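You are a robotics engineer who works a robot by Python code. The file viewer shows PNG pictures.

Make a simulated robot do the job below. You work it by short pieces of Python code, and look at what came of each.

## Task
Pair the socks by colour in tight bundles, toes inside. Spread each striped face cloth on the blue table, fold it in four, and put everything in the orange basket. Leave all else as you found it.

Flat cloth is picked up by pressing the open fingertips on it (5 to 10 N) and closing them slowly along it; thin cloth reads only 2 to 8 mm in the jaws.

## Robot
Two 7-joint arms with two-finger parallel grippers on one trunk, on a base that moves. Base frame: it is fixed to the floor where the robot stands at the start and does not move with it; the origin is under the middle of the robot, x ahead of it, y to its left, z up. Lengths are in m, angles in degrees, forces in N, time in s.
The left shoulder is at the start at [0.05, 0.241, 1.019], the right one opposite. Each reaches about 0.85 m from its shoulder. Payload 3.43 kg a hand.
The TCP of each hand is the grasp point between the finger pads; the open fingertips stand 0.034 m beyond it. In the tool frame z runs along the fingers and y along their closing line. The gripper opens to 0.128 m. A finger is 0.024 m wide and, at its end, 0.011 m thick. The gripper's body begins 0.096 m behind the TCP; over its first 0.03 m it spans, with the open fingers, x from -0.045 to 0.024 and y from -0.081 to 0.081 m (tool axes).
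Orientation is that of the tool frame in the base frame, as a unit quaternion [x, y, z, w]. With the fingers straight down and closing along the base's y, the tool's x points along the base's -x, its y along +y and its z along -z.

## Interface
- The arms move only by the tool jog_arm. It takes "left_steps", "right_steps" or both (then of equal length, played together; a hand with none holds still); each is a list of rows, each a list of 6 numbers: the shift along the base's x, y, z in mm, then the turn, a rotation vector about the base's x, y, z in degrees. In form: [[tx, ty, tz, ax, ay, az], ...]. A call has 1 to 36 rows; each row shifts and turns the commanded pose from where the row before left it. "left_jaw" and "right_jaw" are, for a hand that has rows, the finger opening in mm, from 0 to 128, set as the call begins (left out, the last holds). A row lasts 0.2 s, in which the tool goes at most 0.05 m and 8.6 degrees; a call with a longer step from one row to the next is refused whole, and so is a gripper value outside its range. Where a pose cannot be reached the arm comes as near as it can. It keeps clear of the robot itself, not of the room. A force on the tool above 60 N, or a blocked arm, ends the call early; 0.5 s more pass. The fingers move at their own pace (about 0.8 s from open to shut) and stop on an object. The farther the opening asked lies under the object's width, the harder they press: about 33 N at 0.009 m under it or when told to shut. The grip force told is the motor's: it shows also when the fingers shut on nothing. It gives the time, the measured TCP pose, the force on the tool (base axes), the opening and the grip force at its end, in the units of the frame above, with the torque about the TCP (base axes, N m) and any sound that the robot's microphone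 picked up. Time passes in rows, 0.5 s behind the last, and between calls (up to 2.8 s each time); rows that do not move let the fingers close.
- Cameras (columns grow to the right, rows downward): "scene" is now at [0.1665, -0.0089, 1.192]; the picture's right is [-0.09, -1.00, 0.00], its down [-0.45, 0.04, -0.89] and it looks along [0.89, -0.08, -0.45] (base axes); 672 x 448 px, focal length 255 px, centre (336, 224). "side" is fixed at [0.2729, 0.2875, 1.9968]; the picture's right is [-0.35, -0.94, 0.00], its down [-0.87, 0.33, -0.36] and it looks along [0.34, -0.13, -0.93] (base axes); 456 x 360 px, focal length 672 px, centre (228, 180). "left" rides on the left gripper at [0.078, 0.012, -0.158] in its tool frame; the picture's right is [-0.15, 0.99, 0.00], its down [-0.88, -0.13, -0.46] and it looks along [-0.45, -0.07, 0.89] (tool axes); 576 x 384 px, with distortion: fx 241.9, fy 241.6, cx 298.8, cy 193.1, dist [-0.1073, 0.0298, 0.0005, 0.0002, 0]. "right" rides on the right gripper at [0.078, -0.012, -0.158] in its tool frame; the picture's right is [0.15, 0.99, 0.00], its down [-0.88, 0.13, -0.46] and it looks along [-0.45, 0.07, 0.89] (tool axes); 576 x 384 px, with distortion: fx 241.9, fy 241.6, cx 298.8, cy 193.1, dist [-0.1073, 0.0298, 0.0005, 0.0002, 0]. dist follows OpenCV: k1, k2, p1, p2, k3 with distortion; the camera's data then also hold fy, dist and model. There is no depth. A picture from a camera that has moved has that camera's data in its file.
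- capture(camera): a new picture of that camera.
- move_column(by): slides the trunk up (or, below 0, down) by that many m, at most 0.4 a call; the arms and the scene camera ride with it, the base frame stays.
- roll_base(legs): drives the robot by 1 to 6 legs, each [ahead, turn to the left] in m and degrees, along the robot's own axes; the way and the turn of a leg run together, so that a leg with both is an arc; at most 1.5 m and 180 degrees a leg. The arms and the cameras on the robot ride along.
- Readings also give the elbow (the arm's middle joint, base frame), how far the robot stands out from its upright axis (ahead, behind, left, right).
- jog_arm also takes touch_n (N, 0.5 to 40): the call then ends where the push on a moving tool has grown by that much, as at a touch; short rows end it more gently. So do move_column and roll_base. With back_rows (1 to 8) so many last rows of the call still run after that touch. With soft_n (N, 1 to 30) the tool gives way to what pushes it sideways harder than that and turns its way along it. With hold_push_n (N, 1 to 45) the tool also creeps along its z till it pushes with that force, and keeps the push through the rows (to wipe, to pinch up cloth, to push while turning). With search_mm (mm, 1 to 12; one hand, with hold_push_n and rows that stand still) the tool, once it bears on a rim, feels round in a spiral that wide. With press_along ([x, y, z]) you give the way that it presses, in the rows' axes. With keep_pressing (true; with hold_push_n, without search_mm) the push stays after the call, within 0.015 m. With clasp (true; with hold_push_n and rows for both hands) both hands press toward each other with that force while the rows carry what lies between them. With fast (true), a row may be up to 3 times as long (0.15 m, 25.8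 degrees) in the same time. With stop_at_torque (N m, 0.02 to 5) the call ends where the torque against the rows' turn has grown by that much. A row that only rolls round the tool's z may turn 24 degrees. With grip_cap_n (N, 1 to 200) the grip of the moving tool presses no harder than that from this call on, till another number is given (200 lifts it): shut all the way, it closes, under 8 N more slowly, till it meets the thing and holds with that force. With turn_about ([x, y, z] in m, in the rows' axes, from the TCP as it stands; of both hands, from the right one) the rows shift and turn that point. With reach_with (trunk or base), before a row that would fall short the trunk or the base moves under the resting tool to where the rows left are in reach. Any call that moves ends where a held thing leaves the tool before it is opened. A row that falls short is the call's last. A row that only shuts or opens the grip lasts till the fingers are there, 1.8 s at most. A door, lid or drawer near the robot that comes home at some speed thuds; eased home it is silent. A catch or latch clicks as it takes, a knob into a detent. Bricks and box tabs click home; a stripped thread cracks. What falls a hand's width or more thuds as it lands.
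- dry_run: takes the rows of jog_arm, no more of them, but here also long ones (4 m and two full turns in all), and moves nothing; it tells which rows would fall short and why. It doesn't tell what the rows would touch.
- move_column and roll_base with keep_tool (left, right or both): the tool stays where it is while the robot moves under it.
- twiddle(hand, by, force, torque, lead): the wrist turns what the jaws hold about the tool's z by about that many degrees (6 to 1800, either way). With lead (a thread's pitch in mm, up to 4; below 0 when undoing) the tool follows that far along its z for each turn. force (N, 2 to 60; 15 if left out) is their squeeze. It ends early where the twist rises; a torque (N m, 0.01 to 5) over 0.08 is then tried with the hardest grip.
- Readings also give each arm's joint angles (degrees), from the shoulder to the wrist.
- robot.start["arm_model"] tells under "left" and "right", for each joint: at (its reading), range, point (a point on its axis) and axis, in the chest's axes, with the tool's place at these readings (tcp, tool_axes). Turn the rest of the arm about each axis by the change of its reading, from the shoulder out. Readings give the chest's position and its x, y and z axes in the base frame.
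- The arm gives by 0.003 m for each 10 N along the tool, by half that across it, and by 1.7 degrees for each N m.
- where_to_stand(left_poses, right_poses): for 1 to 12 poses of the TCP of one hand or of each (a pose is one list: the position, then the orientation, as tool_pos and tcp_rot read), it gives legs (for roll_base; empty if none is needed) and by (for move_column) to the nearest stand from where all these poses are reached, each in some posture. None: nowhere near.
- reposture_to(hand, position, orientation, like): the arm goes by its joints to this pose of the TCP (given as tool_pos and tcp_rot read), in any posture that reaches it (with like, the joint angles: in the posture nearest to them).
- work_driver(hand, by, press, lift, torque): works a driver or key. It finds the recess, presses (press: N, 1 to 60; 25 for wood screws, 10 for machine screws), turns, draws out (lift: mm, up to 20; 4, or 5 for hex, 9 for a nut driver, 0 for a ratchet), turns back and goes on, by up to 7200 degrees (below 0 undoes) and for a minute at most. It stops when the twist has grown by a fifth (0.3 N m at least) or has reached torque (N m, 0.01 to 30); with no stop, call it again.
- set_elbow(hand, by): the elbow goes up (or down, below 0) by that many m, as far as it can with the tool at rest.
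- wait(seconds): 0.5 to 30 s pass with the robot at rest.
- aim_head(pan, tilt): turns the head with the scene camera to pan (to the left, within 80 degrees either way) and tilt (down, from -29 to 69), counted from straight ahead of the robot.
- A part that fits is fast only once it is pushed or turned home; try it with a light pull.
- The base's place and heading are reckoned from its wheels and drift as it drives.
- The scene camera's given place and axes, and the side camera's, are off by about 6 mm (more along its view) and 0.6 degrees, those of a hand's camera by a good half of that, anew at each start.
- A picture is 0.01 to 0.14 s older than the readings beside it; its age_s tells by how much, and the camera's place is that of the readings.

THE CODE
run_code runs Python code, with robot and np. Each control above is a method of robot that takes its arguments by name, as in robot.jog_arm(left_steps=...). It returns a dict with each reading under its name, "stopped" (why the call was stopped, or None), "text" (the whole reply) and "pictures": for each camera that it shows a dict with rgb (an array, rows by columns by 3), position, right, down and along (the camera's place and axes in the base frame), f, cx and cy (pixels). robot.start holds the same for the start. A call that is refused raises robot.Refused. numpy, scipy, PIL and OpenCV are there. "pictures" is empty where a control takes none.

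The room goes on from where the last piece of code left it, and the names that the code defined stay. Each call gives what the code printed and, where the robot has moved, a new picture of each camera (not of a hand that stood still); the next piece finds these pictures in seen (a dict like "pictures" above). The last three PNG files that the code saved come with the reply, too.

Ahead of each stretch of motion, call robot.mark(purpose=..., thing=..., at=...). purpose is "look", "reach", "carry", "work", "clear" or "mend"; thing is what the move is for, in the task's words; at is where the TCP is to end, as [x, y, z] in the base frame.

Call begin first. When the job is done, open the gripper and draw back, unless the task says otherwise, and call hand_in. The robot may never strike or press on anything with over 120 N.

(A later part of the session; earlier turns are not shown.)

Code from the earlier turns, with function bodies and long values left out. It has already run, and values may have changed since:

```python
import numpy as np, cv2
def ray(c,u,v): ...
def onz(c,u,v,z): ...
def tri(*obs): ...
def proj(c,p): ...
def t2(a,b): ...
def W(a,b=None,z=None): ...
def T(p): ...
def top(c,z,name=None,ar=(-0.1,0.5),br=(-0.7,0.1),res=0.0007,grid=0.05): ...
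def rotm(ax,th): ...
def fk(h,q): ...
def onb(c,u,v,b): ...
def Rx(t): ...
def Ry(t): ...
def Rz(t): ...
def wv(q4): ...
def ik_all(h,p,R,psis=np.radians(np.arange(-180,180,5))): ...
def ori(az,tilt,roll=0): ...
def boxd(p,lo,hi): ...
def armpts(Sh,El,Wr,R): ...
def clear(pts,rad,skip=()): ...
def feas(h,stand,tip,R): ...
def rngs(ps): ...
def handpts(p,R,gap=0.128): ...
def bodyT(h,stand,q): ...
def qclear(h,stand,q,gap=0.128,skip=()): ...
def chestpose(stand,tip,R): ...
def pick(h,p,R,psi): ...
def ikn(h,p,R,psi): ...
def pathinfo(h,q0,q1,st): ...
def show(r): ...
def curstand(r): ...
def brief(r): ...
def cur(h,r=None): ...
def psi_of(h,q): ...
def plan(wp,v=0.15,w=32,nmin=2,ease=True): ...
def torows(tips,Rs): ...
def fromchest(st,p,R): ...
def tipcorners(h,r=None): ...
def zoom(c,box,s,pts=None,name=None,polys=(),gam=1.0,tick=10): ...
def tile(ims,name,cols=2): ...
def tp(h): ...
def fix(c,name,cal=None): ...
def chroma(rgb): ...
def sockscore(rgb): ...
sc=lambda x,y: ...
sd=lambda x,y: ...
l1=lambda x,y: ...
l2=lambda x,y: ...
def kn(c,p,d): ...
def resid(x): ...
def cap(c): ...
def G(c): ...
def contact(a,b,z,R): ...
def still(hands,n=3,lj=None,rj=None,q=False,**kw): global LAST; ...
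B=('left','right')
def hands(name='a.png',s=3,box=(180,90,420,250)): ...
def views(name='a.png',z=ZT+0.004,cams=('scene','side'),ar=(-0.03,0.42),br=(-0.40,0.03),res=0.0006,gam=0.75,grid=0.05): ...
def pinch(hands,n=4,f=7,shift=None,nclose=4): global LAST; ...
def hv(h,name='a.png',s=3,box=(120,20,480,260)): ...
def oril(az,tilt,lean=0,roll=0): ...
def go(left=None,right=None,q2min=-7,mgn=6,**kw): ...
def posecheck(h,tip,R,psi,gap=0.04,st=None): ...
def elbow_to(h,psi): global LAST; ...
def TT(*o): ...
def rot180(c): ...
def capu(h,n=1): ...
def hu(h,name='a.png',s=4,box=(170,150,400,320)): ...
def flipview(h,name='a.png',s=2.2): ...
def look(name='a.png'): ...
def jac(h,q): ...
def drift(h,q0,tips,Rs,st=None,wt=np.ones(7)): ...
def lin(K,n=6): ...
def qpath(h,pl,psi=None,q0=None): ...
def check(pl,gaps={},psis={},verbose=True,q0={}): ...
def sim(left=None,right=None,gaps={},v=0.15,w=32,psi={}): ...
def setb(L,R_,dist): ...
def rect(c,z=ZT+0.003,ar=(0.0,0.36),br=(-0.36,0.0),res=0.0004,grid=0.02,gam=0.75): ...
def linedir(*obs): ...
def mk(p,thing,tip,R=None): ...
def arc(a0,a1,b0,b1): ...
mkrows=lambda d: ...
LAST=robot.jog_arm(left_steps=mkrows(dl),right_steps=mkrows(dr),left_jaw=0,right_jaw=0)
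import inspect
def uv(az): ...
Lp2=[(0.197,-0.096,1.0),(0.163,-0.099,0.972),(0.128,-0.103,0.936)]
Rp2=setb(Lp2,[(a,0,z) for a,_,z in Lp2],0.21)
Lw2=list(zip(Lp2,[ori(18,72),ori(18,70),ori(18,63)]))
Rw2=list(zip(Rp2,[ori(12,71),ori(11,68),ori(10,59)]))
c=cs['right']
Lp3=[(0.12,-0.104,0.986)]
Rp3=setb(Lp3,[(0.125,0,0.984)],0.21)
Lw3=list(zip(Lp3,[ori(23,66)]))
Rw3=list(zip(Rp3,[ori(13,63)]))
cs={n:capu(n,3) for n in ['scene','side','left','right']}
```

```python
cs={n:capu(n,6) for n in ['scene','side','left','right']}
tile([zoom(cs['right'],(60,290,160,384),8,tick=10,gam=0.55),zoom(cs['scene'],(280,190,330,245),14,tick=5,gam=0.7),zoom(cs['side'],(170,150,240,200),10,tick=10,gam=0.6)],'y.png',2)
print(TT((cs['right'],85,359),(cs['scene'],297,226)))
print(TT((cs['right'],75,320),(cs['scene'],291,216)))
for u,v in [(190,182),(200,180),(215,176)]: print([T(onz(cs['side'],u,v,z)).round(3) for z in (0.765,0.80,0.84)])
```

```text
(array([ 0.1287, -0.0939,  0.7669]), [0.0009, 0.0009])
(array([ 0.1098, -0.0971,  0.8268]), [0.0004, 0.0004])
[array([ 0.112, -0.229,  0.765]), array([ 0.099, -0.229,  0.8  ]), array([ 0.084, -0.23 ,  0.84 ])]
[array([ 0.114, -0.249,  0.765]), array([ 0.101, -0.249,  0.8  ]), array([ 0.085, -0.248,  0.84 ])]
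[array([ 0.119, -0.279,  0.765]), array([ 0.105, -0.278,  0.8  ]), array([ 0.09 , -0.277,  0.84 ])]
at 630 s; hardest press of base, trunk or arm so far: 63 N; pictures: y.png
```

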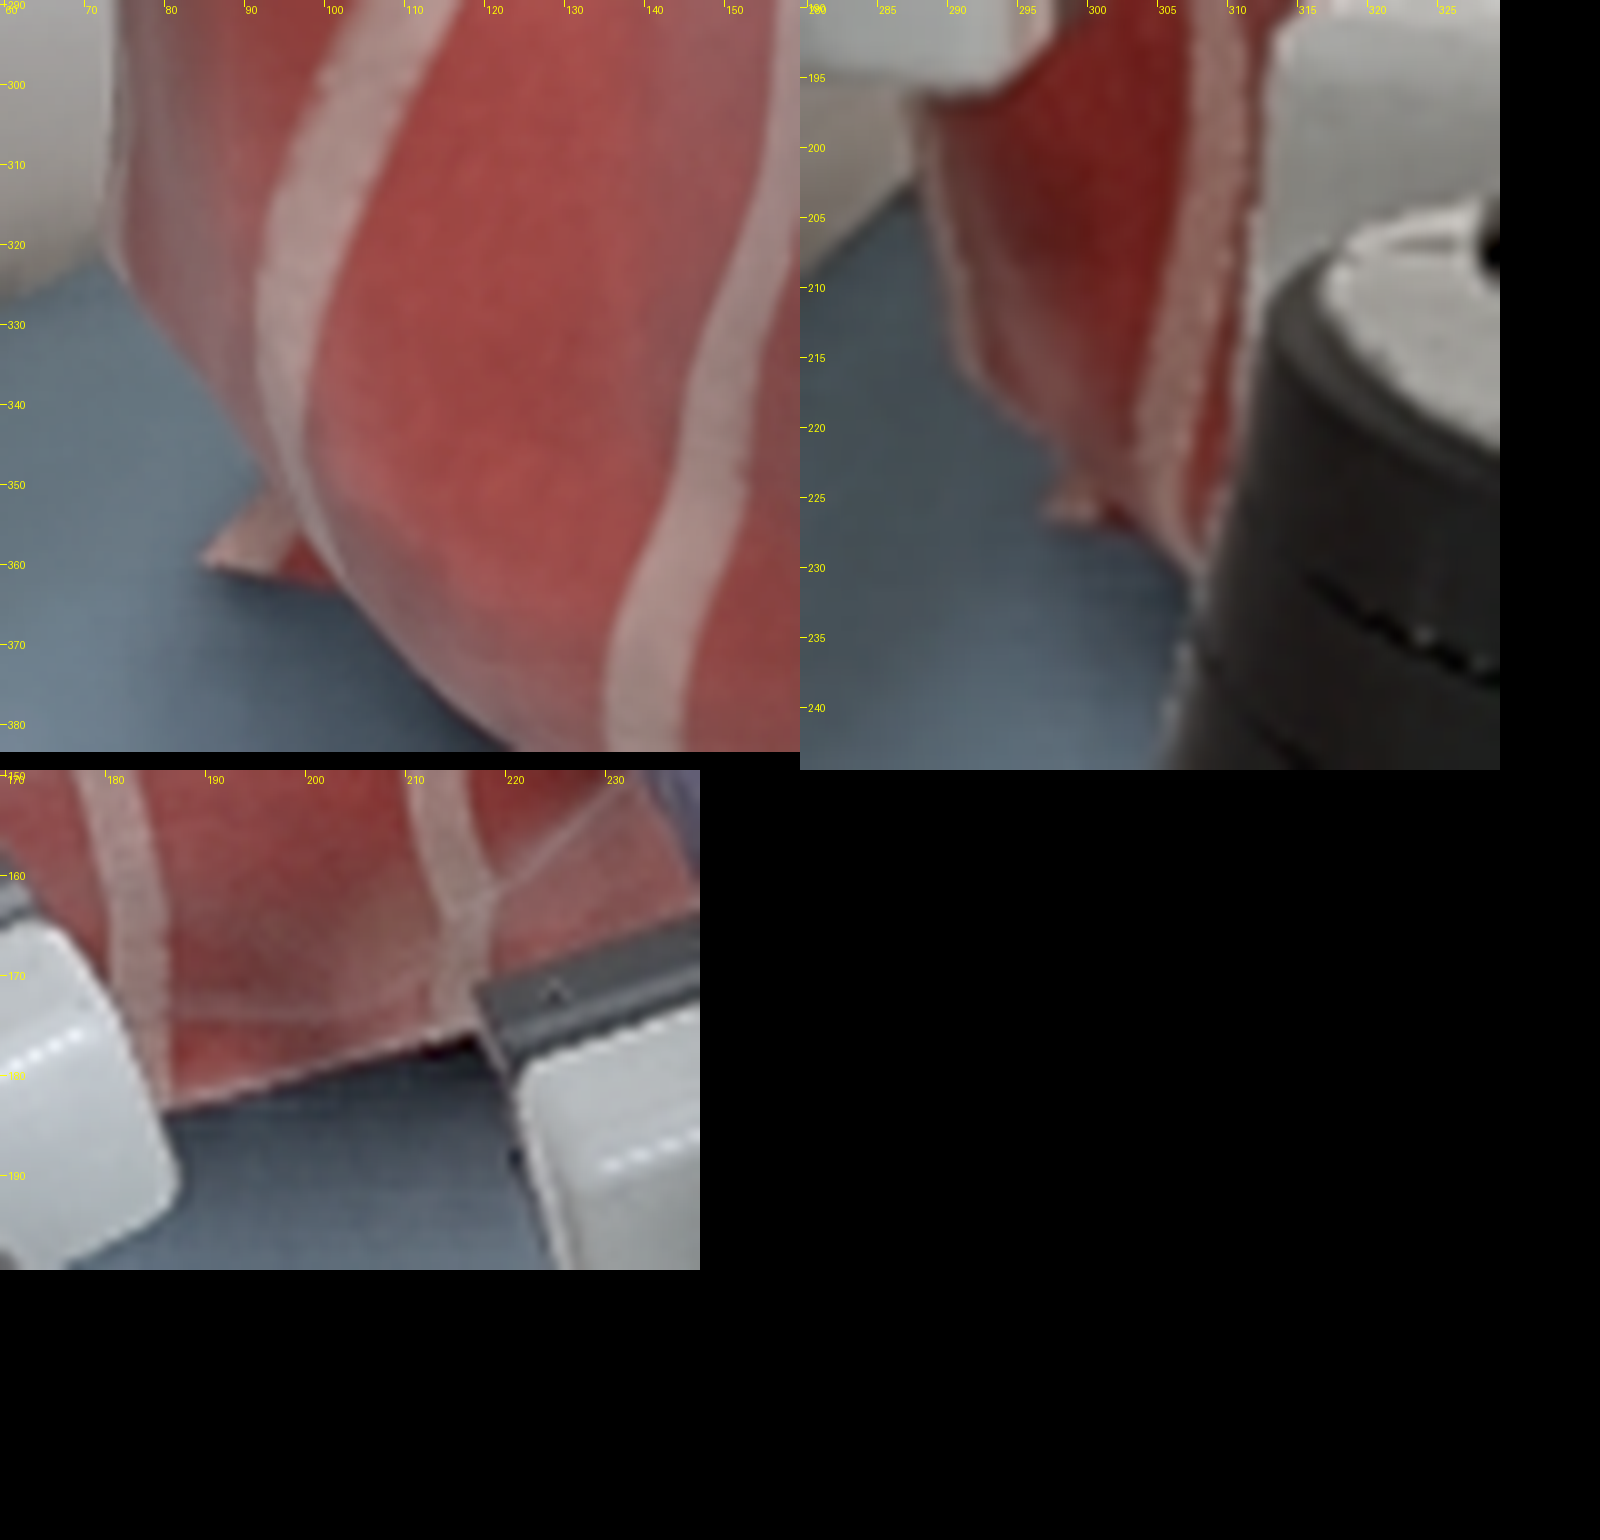

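```python
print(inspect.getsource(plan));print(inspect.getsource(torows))
def mkpl(h,W_):
    t,R=cur(h);return (np.array([t]+[np.array(w[0],float) for w in W_]),[R]+[w[1] for w in W_])
Lp=[(0.122,-0.103,1.004),(0.125,-0.102,1.021),(0.125,-0.102,1.021),(0.125,-0.102,1.021),(0.170,-0.099,1.021),(0.216,-0.096,1.019),(0.190,-0.098,0.982),(0.160,-0.100,0.948),(0.136,-0.102,0.922),(0.124,-0.103,0.908)]
Rp=setb(Lp,[(a,0,z) for a,_,z in Lp],0.21)
Lo=[ori(23,68),ori(22,70),ori(22,70),ori(22,70),ori(21,73),ori(20,75),ori(20,71),ori(19,65),ori(18,60),ori(18,58)]
Ro=[ori(13,66),ori(13,69),ori(13,69),ori(13,69),ori(13,72),ori(13,75),ori(12,70),ori(11,63),ori(10,57),ori(10,55)]
pl={'left':mkpl('left',list(zip(Lp,Lo))),'right':mkpl('right',list(zip(Rp,Ro)))}
check(pl);rows={h:torows(*pl[h]) for h in B}
for h in B: print(np.round([[np.linalg.norm(r[:3]),np.linalg.norm(r[3:])] for r in rows[h]],1).tolist())
print(robot.dry_run(left_steps=rows['left'],right_steps=rows['right'])['text'])
```

```text
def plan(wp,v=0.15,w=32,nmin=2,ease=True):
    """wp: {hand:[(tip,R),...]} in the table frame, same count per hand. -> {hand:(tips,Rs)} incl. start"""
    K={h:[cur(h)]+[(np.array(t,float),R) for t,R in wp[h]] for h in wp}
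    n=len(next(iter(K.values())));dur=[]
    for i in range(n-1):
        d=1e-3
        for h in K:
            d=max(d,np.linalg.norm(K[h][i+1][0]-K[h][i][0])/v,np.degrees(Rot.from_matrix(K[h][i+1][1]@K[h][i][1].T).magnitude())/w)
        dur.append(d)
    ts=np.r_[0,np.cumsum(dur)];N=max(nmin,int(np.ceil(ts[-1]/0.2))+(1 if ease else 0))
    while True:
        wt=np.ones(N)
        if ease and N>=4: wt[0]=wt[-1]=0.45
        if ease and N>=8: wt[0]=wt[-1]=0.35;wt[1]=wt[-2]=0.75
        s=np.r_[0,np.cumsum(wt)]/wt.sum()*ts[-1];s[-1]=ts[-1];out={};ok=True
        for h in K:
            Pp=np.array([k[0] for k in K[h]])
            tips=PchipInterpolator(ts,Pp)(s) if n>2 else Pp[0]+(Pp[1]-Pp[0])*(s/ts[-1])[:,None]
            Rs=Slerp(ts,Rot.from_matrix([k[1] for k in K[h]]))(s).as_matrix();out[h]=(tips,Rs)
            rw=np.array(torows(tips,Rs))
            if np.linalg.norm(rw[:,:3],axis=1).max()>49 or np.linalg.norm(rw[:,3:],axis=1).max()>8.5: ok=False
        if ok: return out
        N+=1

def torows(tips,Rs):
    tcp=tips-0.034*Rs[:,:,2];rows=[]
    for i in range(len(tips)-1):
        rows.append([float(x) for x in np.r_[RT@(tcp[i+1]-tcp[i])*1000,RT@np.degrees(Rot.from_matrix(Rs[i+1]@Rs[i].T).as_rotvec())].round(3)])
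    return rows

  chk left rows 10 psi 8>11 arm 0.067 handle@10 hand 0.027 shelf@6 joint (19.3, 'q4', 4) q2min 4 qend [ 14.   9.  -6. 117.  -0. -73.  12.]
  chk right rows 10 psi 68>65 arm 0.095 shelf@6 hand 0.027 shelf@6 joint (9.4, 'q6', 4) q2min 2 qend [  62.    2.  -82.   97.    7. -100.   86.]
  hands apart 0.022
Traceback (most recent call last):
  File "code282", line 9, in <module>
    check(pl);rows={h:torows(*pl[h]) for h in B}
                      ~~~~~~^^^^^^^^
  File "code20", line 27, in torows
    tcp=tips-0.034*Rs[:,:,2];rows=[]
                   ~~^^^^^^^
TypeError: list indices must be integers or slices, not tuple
at 630 s; hardest press of base, trunk or arm so far: 63 N; pictures: none, as the robot has not moved
```

```python
def mkpl(h,W_):
    t,R=cur(h);return (np.array([t]+[np.array(w[0],float) for w in W_]),np.array([R]+[w[1] for w in W_]))
pl={'left':mkpl('left',list(zip(Lp,Lo))),'right':mkpl('right',list(zip(Rp,Ro)))}
rows={h:torows(*pl[h]) for h in B}
for h in B: print(np.round([[np.linalg.norm(r[:3]),np.linalg.norm(r[3:])] for r in rows[h]],1).tolist())
print(robot.dry_run(left_steps=rows['left'],right_steps=rows['right'])['text'])
```

```text
[[15.8, 2.3], [16.1, 2.2], [0.0, 0.0], [0.0, 0.0], [44.4, 3.2], [45.7, 2.2], [43.0, 4.0], [42.2, 6.1], [32.7, 5.1], [17.3, 2.0]]
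[[18.0, 3.3], [15.6, 3.0], [0.0, 0.0], [0.0, 0.0], [44.5, 3.0], [45.7, 3.0], [42.5, 5.1], [41.5, 7.1], [32.0, 6.1], [17.3, 2.0]]
every row is in reach
at 630 s; hardest press of base, trunk or arm so far: 63 N; pictures: scene, side
```

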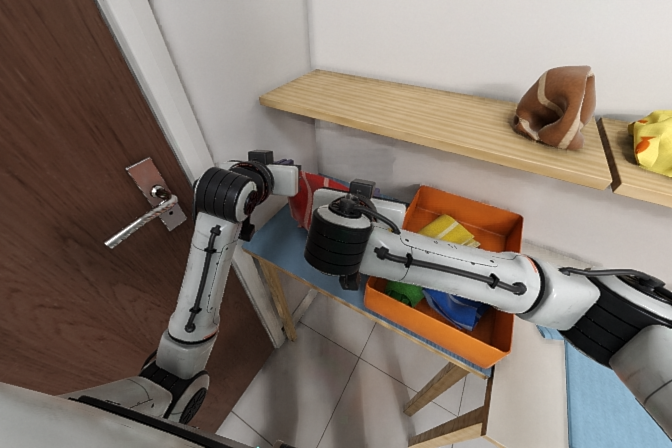

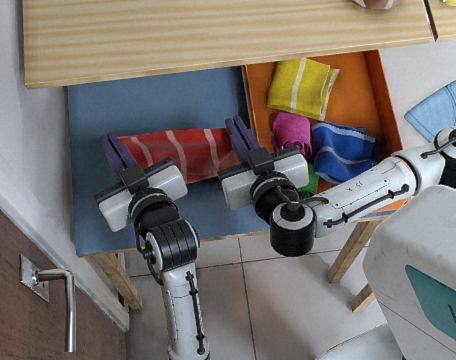

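```python
mk('mend','red face cloth',Lp[-1],Lo[-1])
LAST=robot.jog_arm(left_steps=rows['left'][:2],right_steps=rows['right'][:2]);brief(LAST)
cs={n:capu(n,3) for n in ['scene','side','left','right']}
tile([zoom(cs['scene'],(220,140,440,320),3.5,tick=20,gam=0.8),zoom(cs['side'],(60,80,300,280),3.2,tick=20),zoom(cs['left'],(100,120,576,384),1.6,tick=40,gam=0.7),zoom(cs['right'],(0,120,476,384),1.6,tick=40,gam=0.7)],'y.png',2)
```

```text
t 630.7 stopped None stand [-0.403 -0.506 15.12   1.167]
  left tip [ 0.1248 -0.1021  1.0206] az/tilt [22.2 70. ] F [1.2 0.4 1.4] gap 0.0034 grip 29.7 q [20.0, 5.5, -7.3, 124.8, -8.8, -75.9, 13.8] elb [-0.305 -0.201  0.884]
  right tip [ 0.1248 -0.312   1.0201] az/tilt [13.3 68.9] F [ 1.   2.3 -2.7] gap 0.0031 grip 33.4 q [69.6, 2.8, -82.1, 106.4, 0.9, -105.3, 83.1] elb [-0.011 -0.645  1.062]
   left joints allow a turn about the tool's z of [290.0, -40.0]
   right joints allow a turn about the tool's z of [130.0, -230.0]
   hardest press of base, trunk or arm so far 63 N
   stops so far 2
at 632 s; hardest press of base, trunk or arm so far: 63 N; pictures: scene, right, left, side, y.png
```

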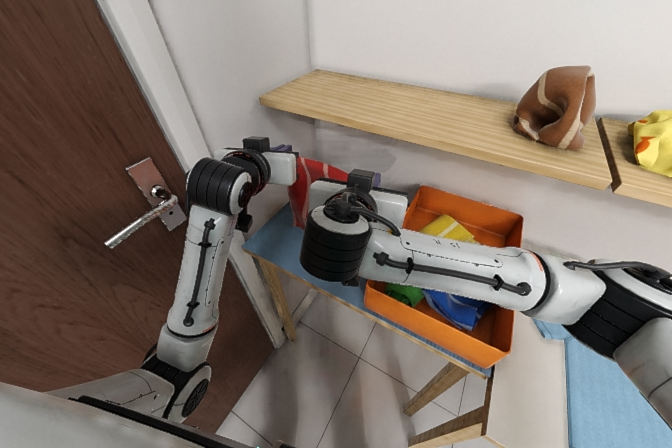

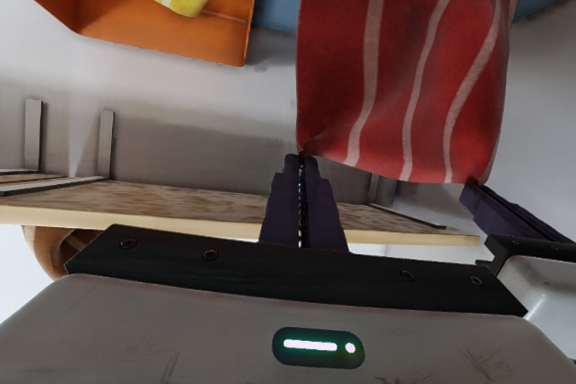

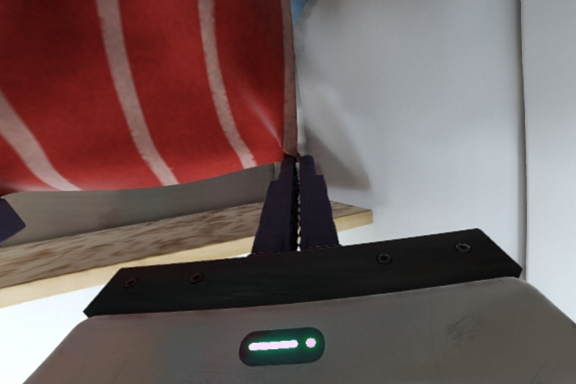

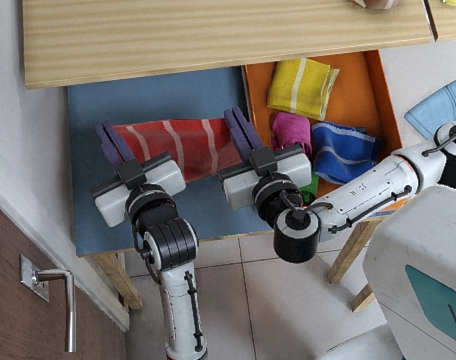

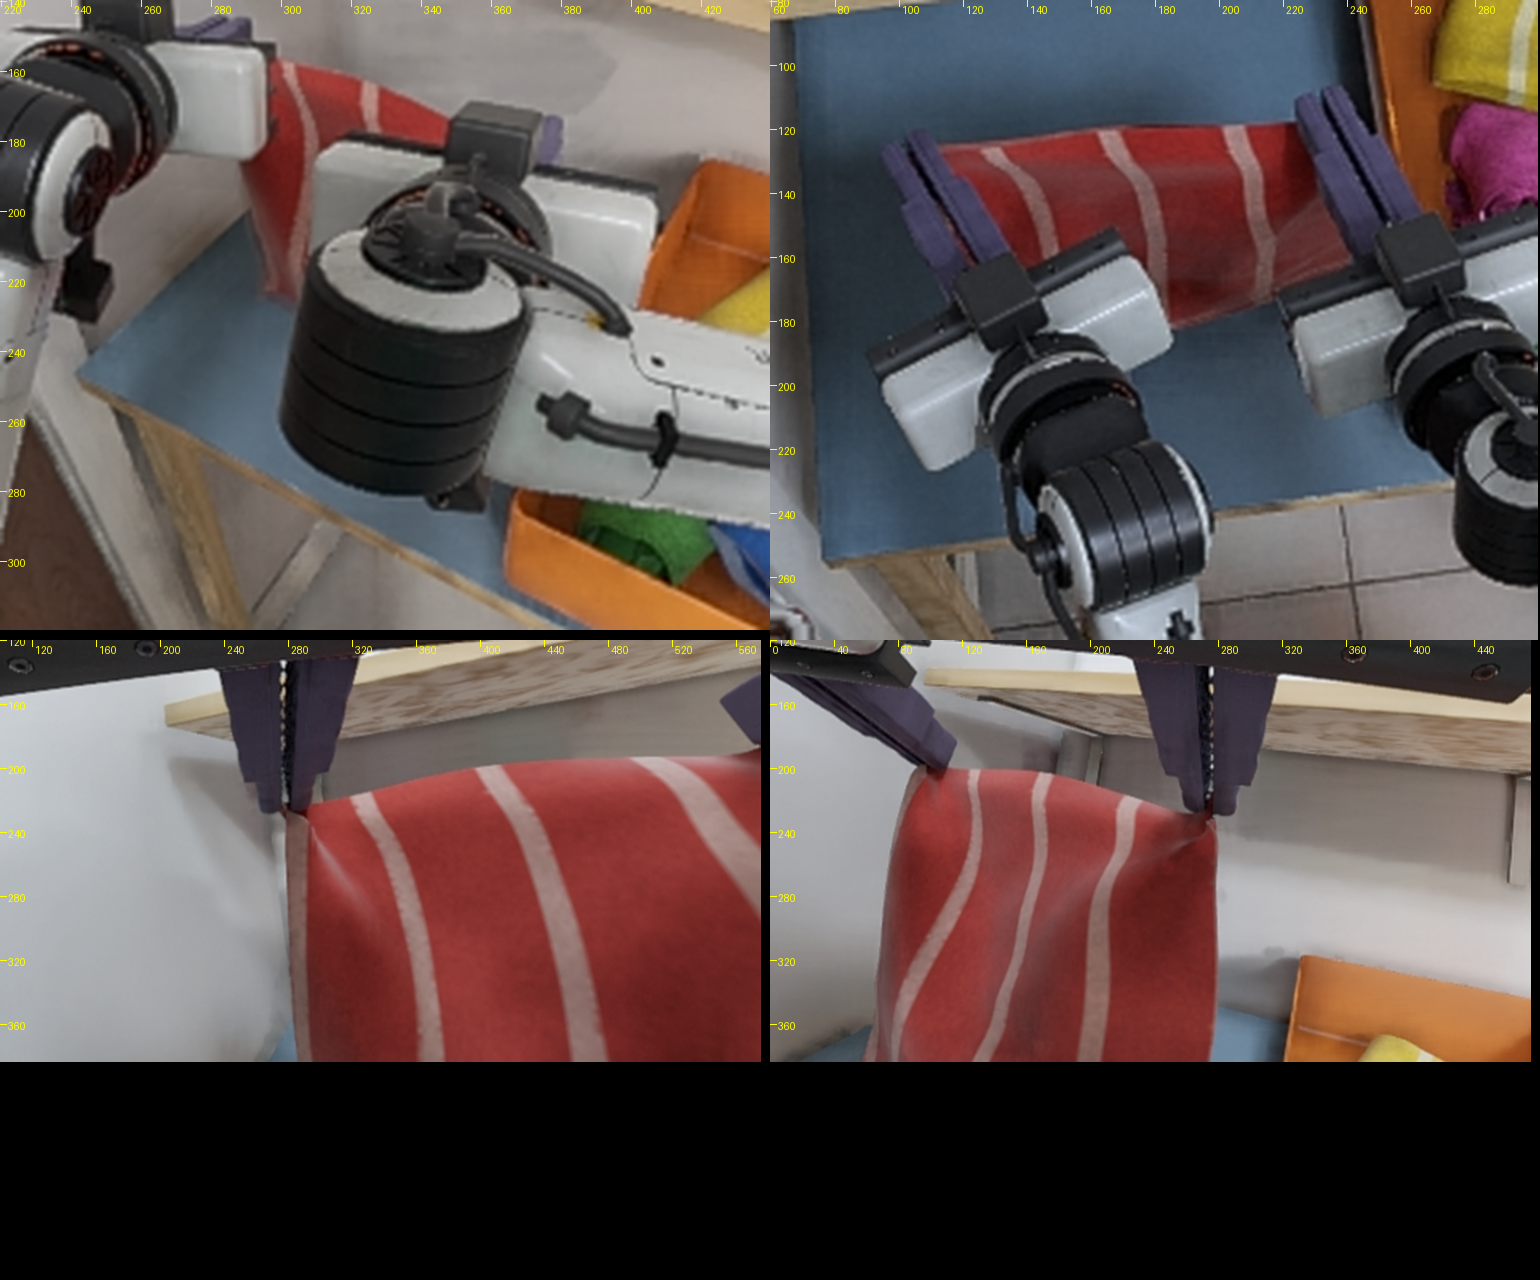

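```python
Lp=[(0.145,-0.101,1.034),(0.20,-0.098,1.036),(0.265,-0.095,1.034)]
Rp=setb(Lp,[(a,0,z) for a,_,z in Lp],0.21)
Lw=list(zip(Lp,[ori(21,74),ori(19,80),ori(17,85)]));Rw=list(zip(Rp,[ori(13,73),ori(13,80),ori(13,85)]))
go(left=Lw,right=Rw,v=0.12,dry=True);
print(TT((cs['scene'],296,223),(cs['right'],61,384)))
```

```text
left q2 min 4.2 margins [ 86.  27. 138.  19. 153.  39. 155.]
  chk left rows 8 psi 8>8 arm 0.051 shelf@8 hand 0.008 shelf@8 joint (19.2, 'q4', 0) q2min 4 qend [ 31.   4.  -9.  93. -11. -40.  17.]
  chk right rows 8 psi 70>78 arm 0.054 shelf@8 hand 0.015 shelf@8 joint (9.6, 'q6', 0) q2min 3 qend [ 72.   7. -88.  85. -13. -80.  91.]
  hands apart 0.025
  dry: every row is in reach
(array([ 0.0994, -0.121 ,  0.8219]), [0.0011, 0.0011])
at 632 s; hardest press of base, trunk or arm so far: 63 N; pictures: scene, side
```

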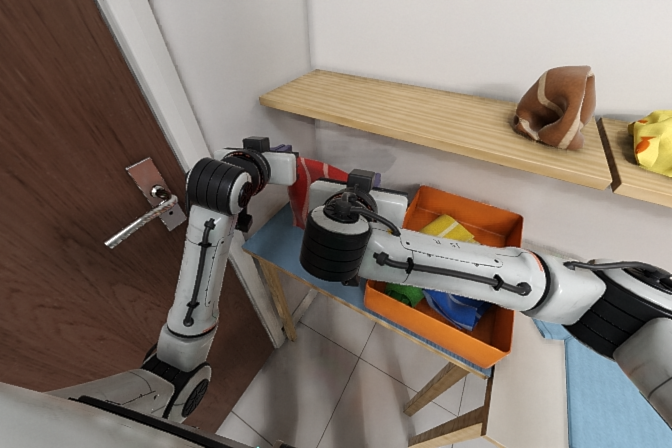

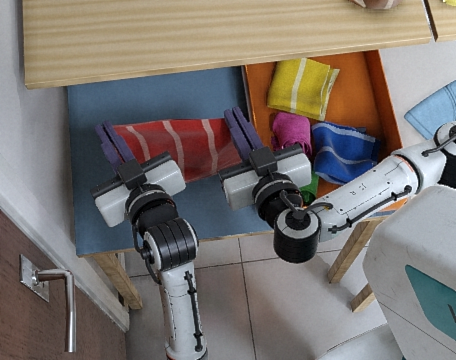

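```python
Lp=[(0.145,-0.101,1.034),(0.195,-0.098,1.035),(0.243,-0.096,1.031)]
Rp=setb(Lp,[(a,0,z) for a,_,z in Lp],0.21)
Lw=list(zip(Lp,[ori(21,74),ori(18,80),ori(15,86)]));Rw=list(zip(Rp,[ori(13,73),ori(12,80),ori(11,86)]))
pl=sim(Lw,Rw,v=0.12);wst=check(pl,verbose=False)
if min(wst.values())>0.016:
    mk('mend','red face cloth',Lw[-1][0],Lw[-1][1])
    go(left=Lw,right=Rw,v=0.12,quiet=True);brief(LAST)
    cs={n:capu(n,3) for n in ['scene','side','left','right']}
    tile([zoom(cs['scene'],(240,110,440,290),3.8,tick=20,gam=0.8),zoom(cs['side'],(60,50,300,250),3.2,tick=20),zoom(cs['left'],(100,120,576,384),1.6,tick=40,gam=0.7),zoom(cs['right'],(0,120,476,384),1.6,tick=40,gam=0.7)],'y.png',2)
```

```text
chk left rows 7 psi 8>10 arm 0.064 handle@7 hand 0.019 shelf@5 joint (19.2, 'q4', 0) q2min 5 qend [ 26.   7.  -9.  99.  -6. -39.  15.]
  chk right rows 7 psi 70>78 arm 0.078 shelf@7 hand 0.020 shelf@5 joint (9.6, 'q6', 0) q2min 3 qend [ 71.   5. -89.  87. -15. -85.  92.]
  hands apart 0.025
t 634.1 stopped None stand [-0.403 -0.506 15.12   1.168]
  left tip [ 0.2437 -0.0964  1.0304] az/tilt [14.9 85.7] F [-0.2  3.7  2.4] gap 0.0034 grip 29.6 q [26.5, 6.6, -8.5, 98.5, -6.1, -39.3, 14.8] elb [-0.277 -0.188  0.901]
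  right tip [ 0.2434 -0.3059  1.0316] az/tilt [11. 86.] F [-0.7  3.  -2.1] gap 0.0031 grip 32.7 q [71.3, 5.3, -89.5, 86.5, -14.7, -85.4, 92.0] elb [-0.005 -0.657  1.069]
   left joints allow a turn about the tool's z of [310.0, -70.0]
   right joints allow a turn about the tool's z of [120.0, -200.0]
   hardest press of base, trunk or arm so far 63 N
   stops so far 2
at 635 s; hardest press of base, trunk or arm so far: 63 N; pictures: scene, right, left, side, y.png
```

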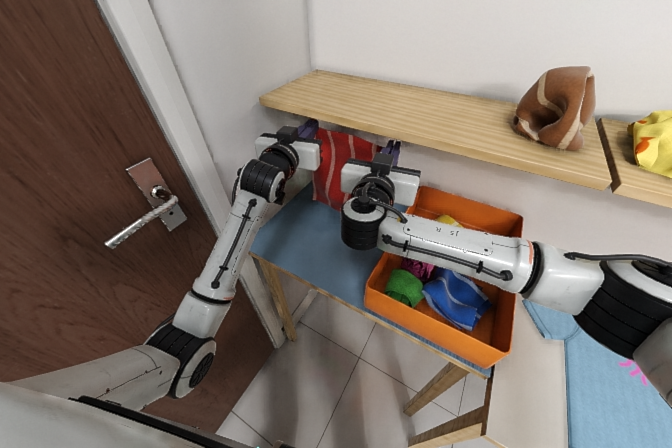

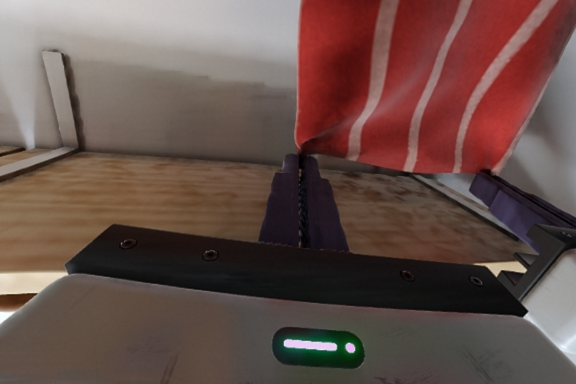

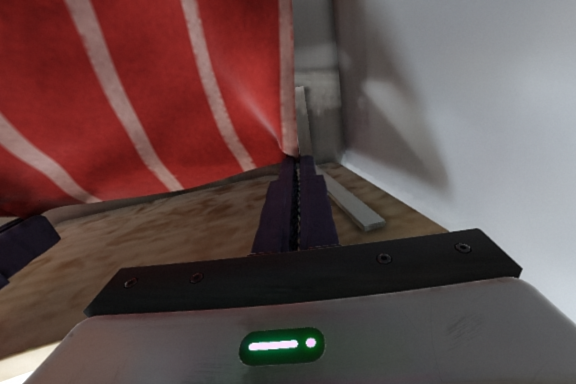

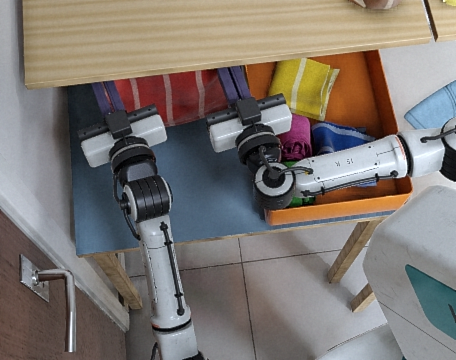

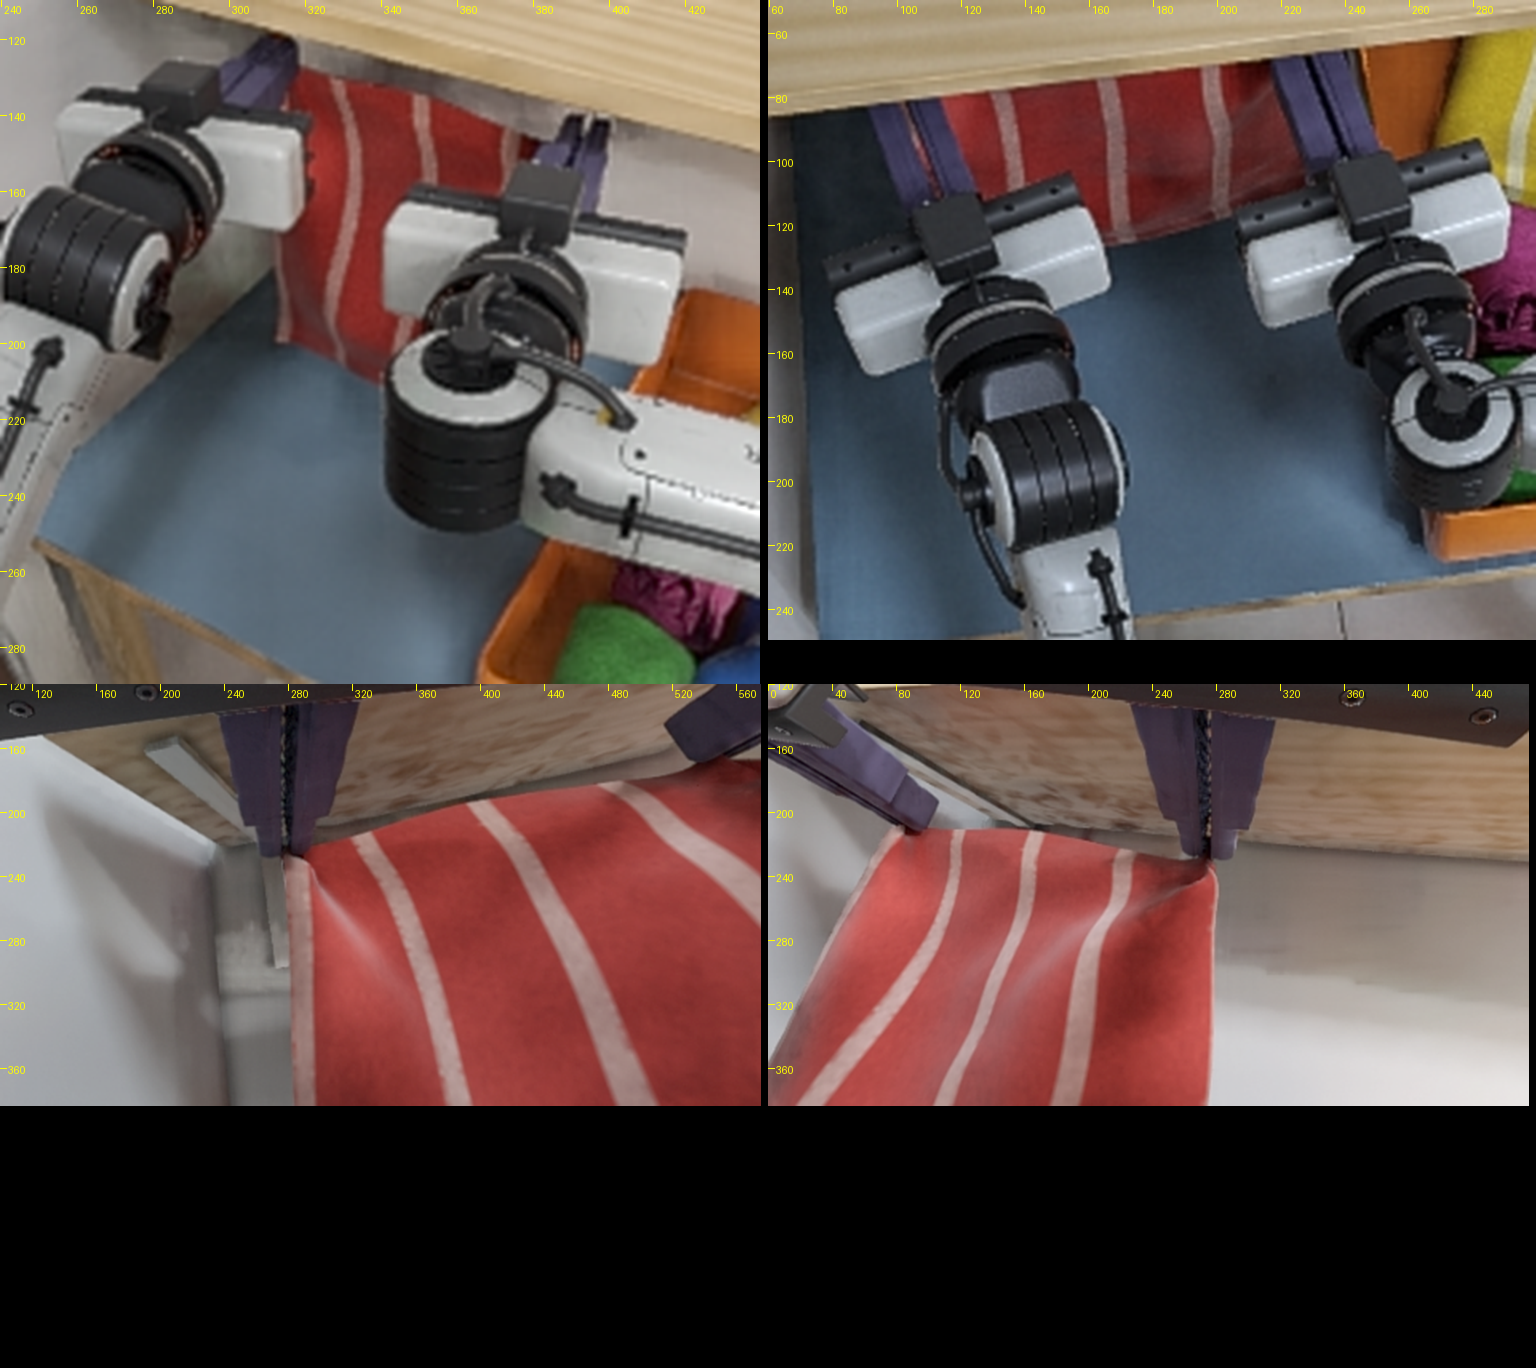

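```python
cs={n:capu(n,6) for n in ['scene','side']}
tile([zoom(cs['scene'],(300,160,360,220),12,tick=5,gam=0.6),zoom(cs['side'],(155,90,225,135),11,tick=5,gam=0.6)],'y.png',2)
for u,v in [(312,199),(330,207),(340,211)]: print([T(onz(cs['scene'],u,v,z)).round(3) for z in (0.765,0.78,0.795)])
for u,v in [(170,124),(201,118)]: print([T(onz(cs['side'],u,v,z)).round(3) for z in (0.765,0.78,0.795)])
```

```text
[array([ 0.255, -0.063,  0.765]), array([ 0.241, -0.074,  0.78 ]), array([ 0.227, -0.084,  0.795])]
[array([ 0.251, -0.134,  0.765]), array([ 0.237, -0.143,  0.78 ]), array([ 0.223, -0.151,  0.795])]
[array([ 0.251, -0.171,  0.765]), array([ 0.237, -0.178,  0.78 ]), array([ 0.223, -0.186,  0.795])]
[array([ 0.243, -0.202,  0.765]), array([ 0.236, -0.202,  0.78 ]), array([ 0.229, -0.203,  0.795])]
[array([ 0.249, -0.266,  0.765]), array([ 0.242, -0.266,  0.78 ]), array([ 0.234, -0.265,  0.795])]
at 635 s; hardest press of base, trunk or arm so far: 63 N; pictures: y.png
```

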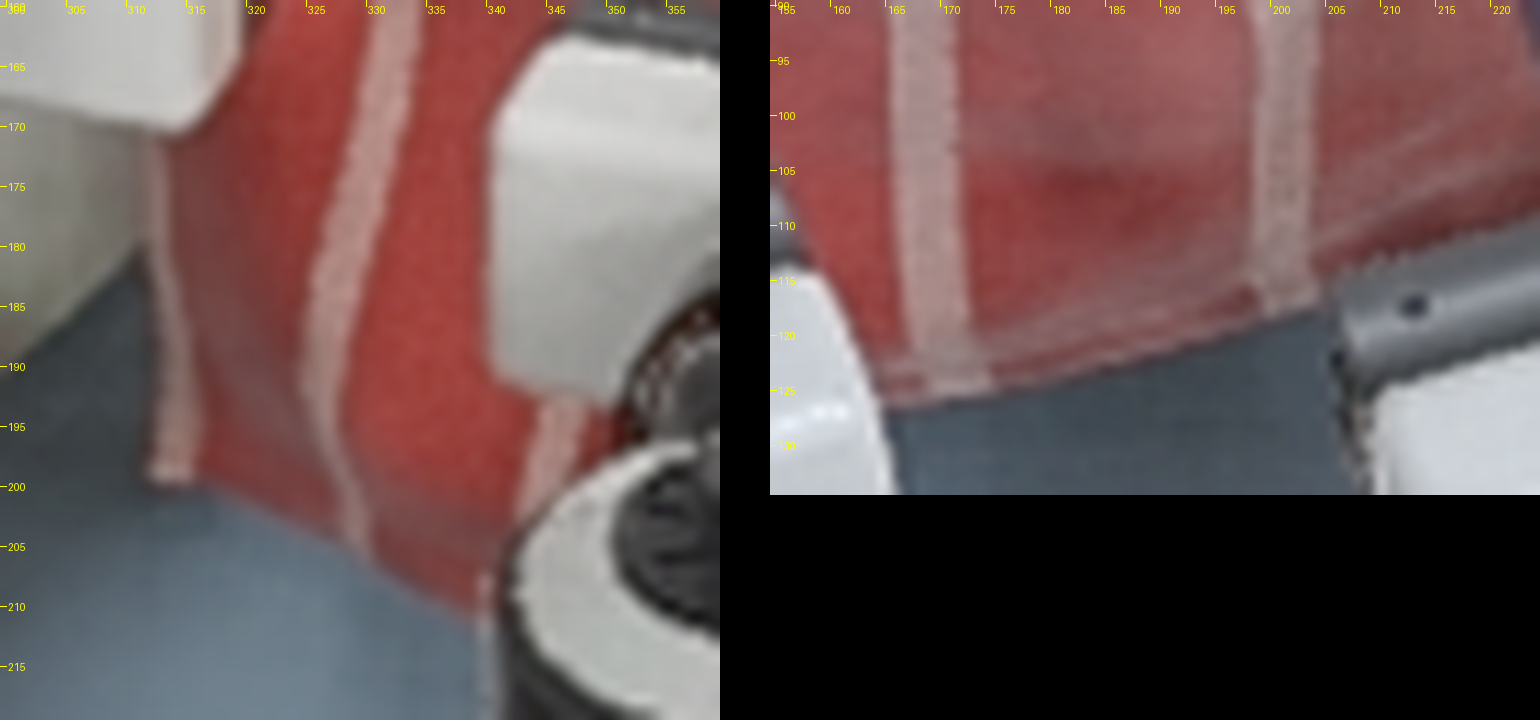

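```python
Lp=[(0.222,-0.097,1.004),(0.188,-0.099,0.966),(0.150,-0.101,0.917),(0.121,-0.102,0.875)]
Rp=setb(Lp,[(a,0,z) for a,_,z in Lp],0.211)
Lw=list(zip(Lp,[ori(15,82),ori(15,74),ori(15,63),ori(15,54)]));Rw=list(zip(Rp,[ori(11,81),ori(11,72),ori(10,60),ori(8,50)]))
mk('work','red face cloth',Lw[-1][0],Lw[-1][1])
go(left=Lw,right=Rw,v=0.14,w=34)
cs={n:capu(n,3) for n in ['scene','side','left','right']}
tile([zoom(cs['scene'],(220,140,440,320),3.5,tick=20,gam=0.8),rect(cs['side'],res=0.0005),zoom(cs['left'],(100,120,576,384),1.6,tick=40,gam=0.7),zoom(cs['right'],(0,120,476,384),1.6,tick=40,gam=0.7)],'y.png',2)
```

```text
chk left rows 9 psi 10>16 arm 0.054 handle@9 hand 0.026 shelf@0 joint (29.7, 'q2', 0) q2min 7 qend [ 14.  13.  -7. 113.   6. -72.  12.]
  chk right rows 9 psi 78>63 arm 0.078 shelf@0 hand 0.025 shelf@0 joint (16.3, 'q6', 9) q2min 0 qend [ 60.   0. -82.  92.   9. -99.  87.]
  hands apart 0.031
t 637.6 stopped None stand [-0.403 -0.505 15.12   1.168]
  left tip [ 0.121  -0.1012  0.875 ] az/tilt [15.  54.2] F [-0.3  1.7  2.9] gap 0.0034 grip 29.5 q [13.8, 13.6, -7.1, 113.4, 6.0, -71.7, 12.1] elb [-0.348 -0.168  0.879]
  right tip [ 0.1205 -0.3129  0.8752] az/tilt [ 7.9 49.9] F [ 2.   2.  -0.5] gap 0.0031 grip 32.8 q [60.0, 0.1, -81.5, 92.1, 9.5, -98.9, 86.2] elb [-0.036 -0.636  1.015]
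   left joints allow a turn about the tool's z of [290.0, -40.0]
   right joints allow a turn about the tool's z of [120.0, -260.0]
   hardest press of base, trunk or arm so far 63 N
   stops so far 2
  psi [16, 63]
at 638 s; hardest press of base, trunk or arm so far: 63 N; pictures: scene, right, left, side, y.png
```

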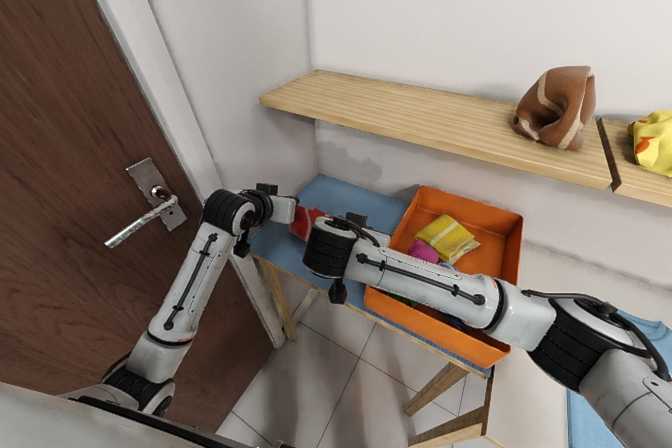

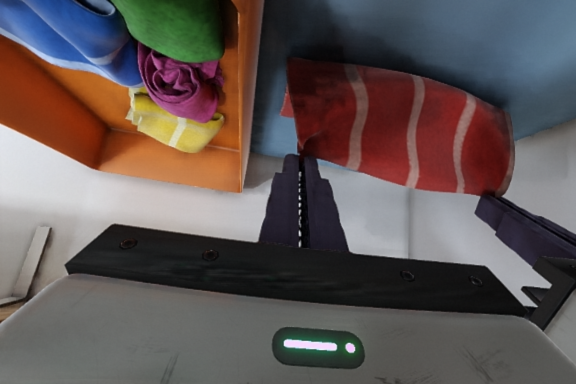

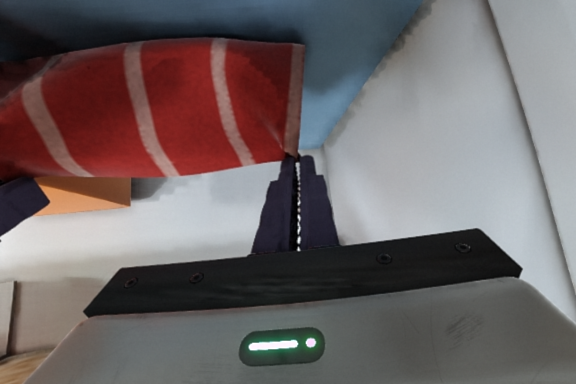

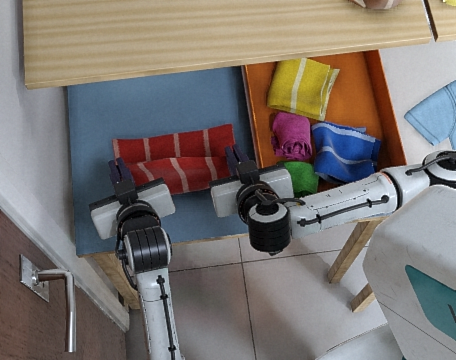

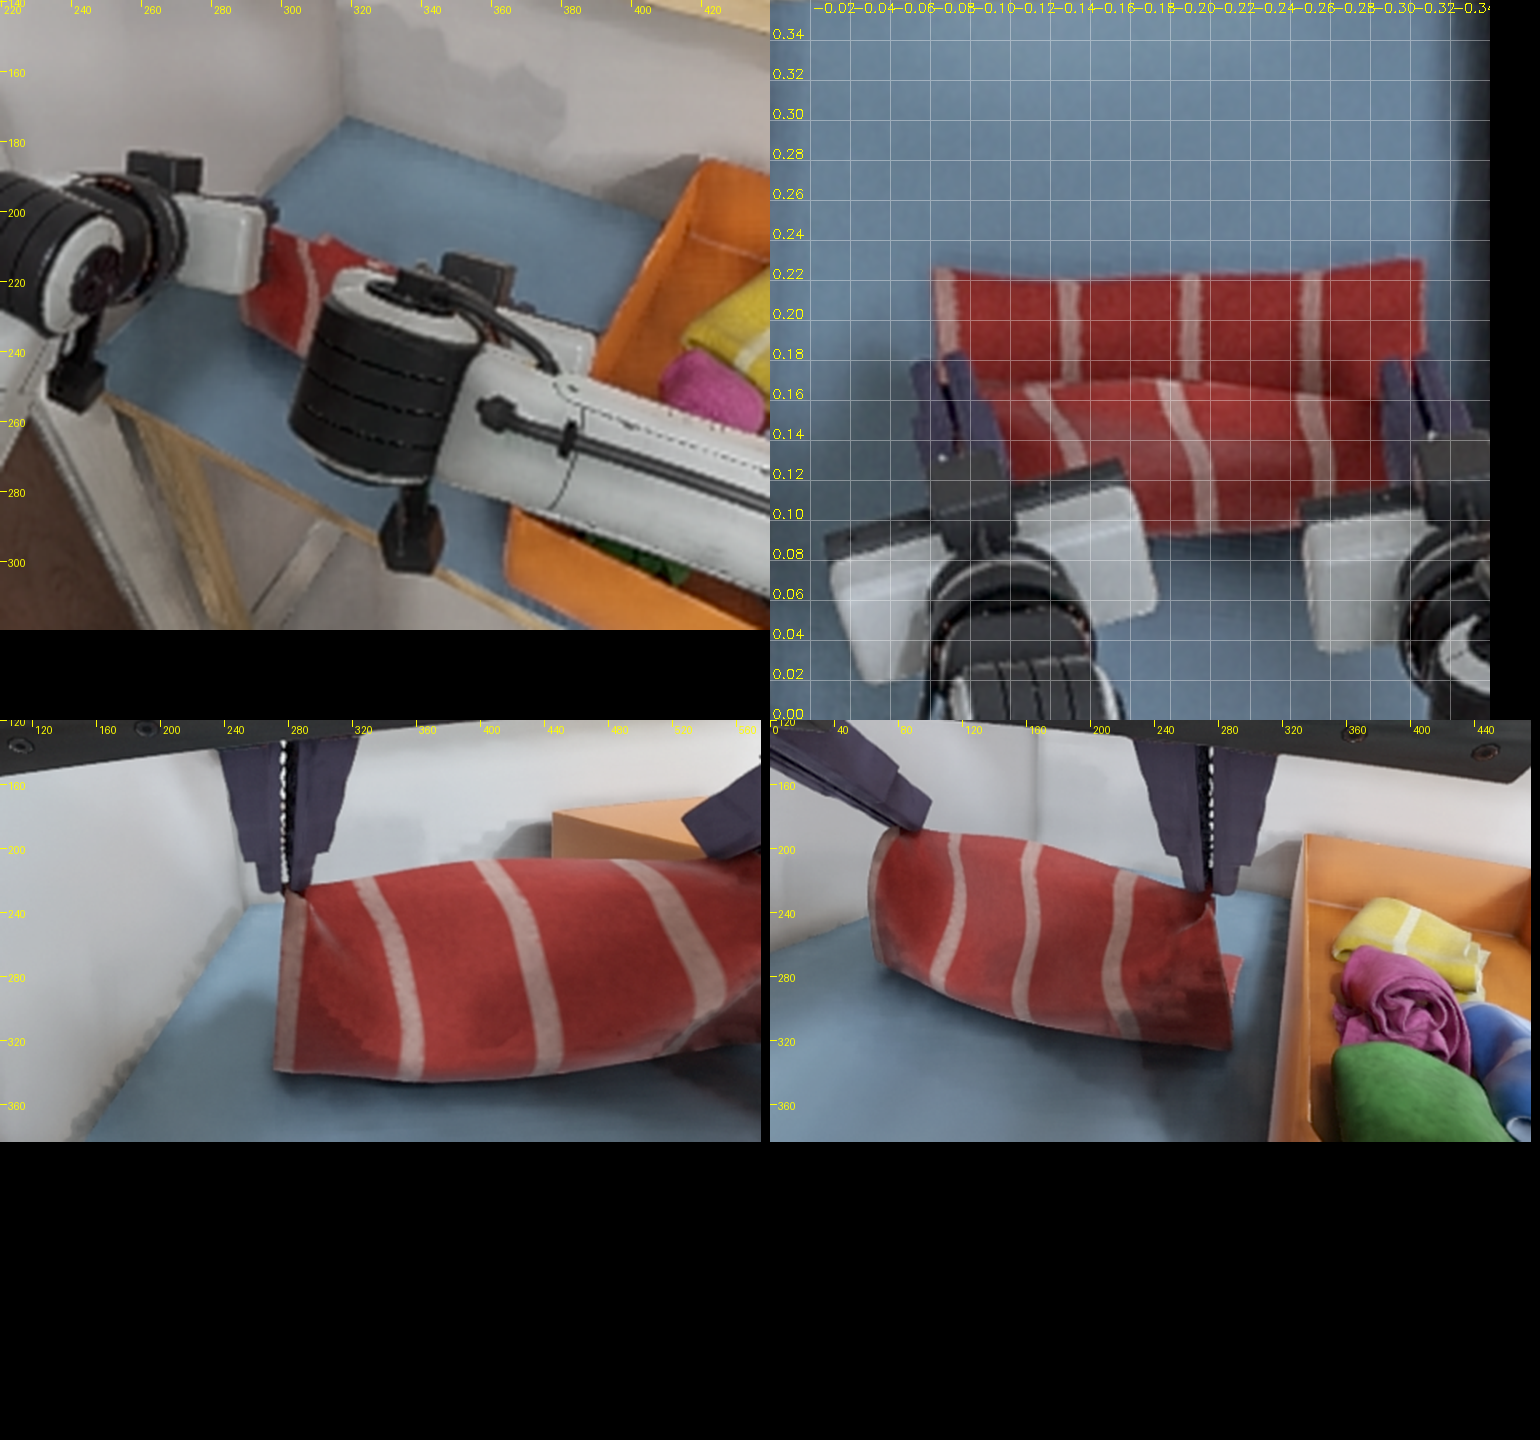

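```python
Lp=[(0.158,-0.100,0.848),(0.197,-0.099,0.812),(0.218,-0.098,0.779)]
Rp=setb(Lp,[(0.158,0,0.848),(0.198,0,0.812),(0.220,0,0.778)],0.212)
Lw=list(zip(Lp,[ori(14,49),ori(12,44),ori(11,40)]));Rw=list(zip(Rp,[ori(8,44),ori(7,39),ori(6,36)]))
mk('work','red face cloth',Lw[-1][0],Lw[-1][1])
go(left=Lw,right=Rw,v=0.11)
cs={n:capu(n,3) for n in ['scene','side','left','right']}
tile([zoom(cs['scene'],(260,160,420,290),4.8,tick=20,gam=0.8),rect(cs['side'],res=0.0005),zoom(cs['left'],(100,120,576,384),1.6,tick=40,gam=0.7),zoom(cs['right'],(0,120,476,384),1.6,tick=40,gam=0.7)],'y.png',2)
```

```text
chk left rows 8 psi 16>15 arm 0.041 handle@5 hand 0.041 handle@0 joint (30.5, 'q4', 0) q2min 9 qend [ 35.   9. -12.  72.  11. -65.   5.]
  chk right rows 8 psi 63>61 arm 0.053 bL@8 hand 0.025 bL@8 joint (16.1, 'q6', 0) q2min -6 qend [ 61.  -6. -75.  55.  22. -74.  72.]
  hands apart 0.031
t 639.6 stopped None stand [-0.403 -0.506 15.12   1.168]
  left tip [ 0.2182 -0.0988  0.7798] az/tilt [10.6 40.1] F [-0.7  1.1  1.9] gap 0.0034 grip 29.8 q [34.7, 8.9, -12.0, 72.5, 11.3, -65.1, 5.1] elb [-0.246 -0.168  0.926]
  right tip [ 0.2198 -0.3102  0.7778] az/tilt [ 6.4 36.4] F [0.2 1.4 0.6] gap 0.0031 grip 32.9 q [60.5, -5.4, -74.4, 55.5, 21.3, -73.9, 72.4] elb [-0.044 -0.609  1.021]
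   left joints allow a turn about the tool's z of [260.0, -120.0]
   right joints allow a turn about the tool's z of [110.0, -270.0]
   hardest press of base, trunk or arm so far 63 N
   stops so far 2
  psi [15, 60]
at 640 s; hardest press of base, trunk or arm so far: 63 N; pictures: scene, right, left, side, y.png
```

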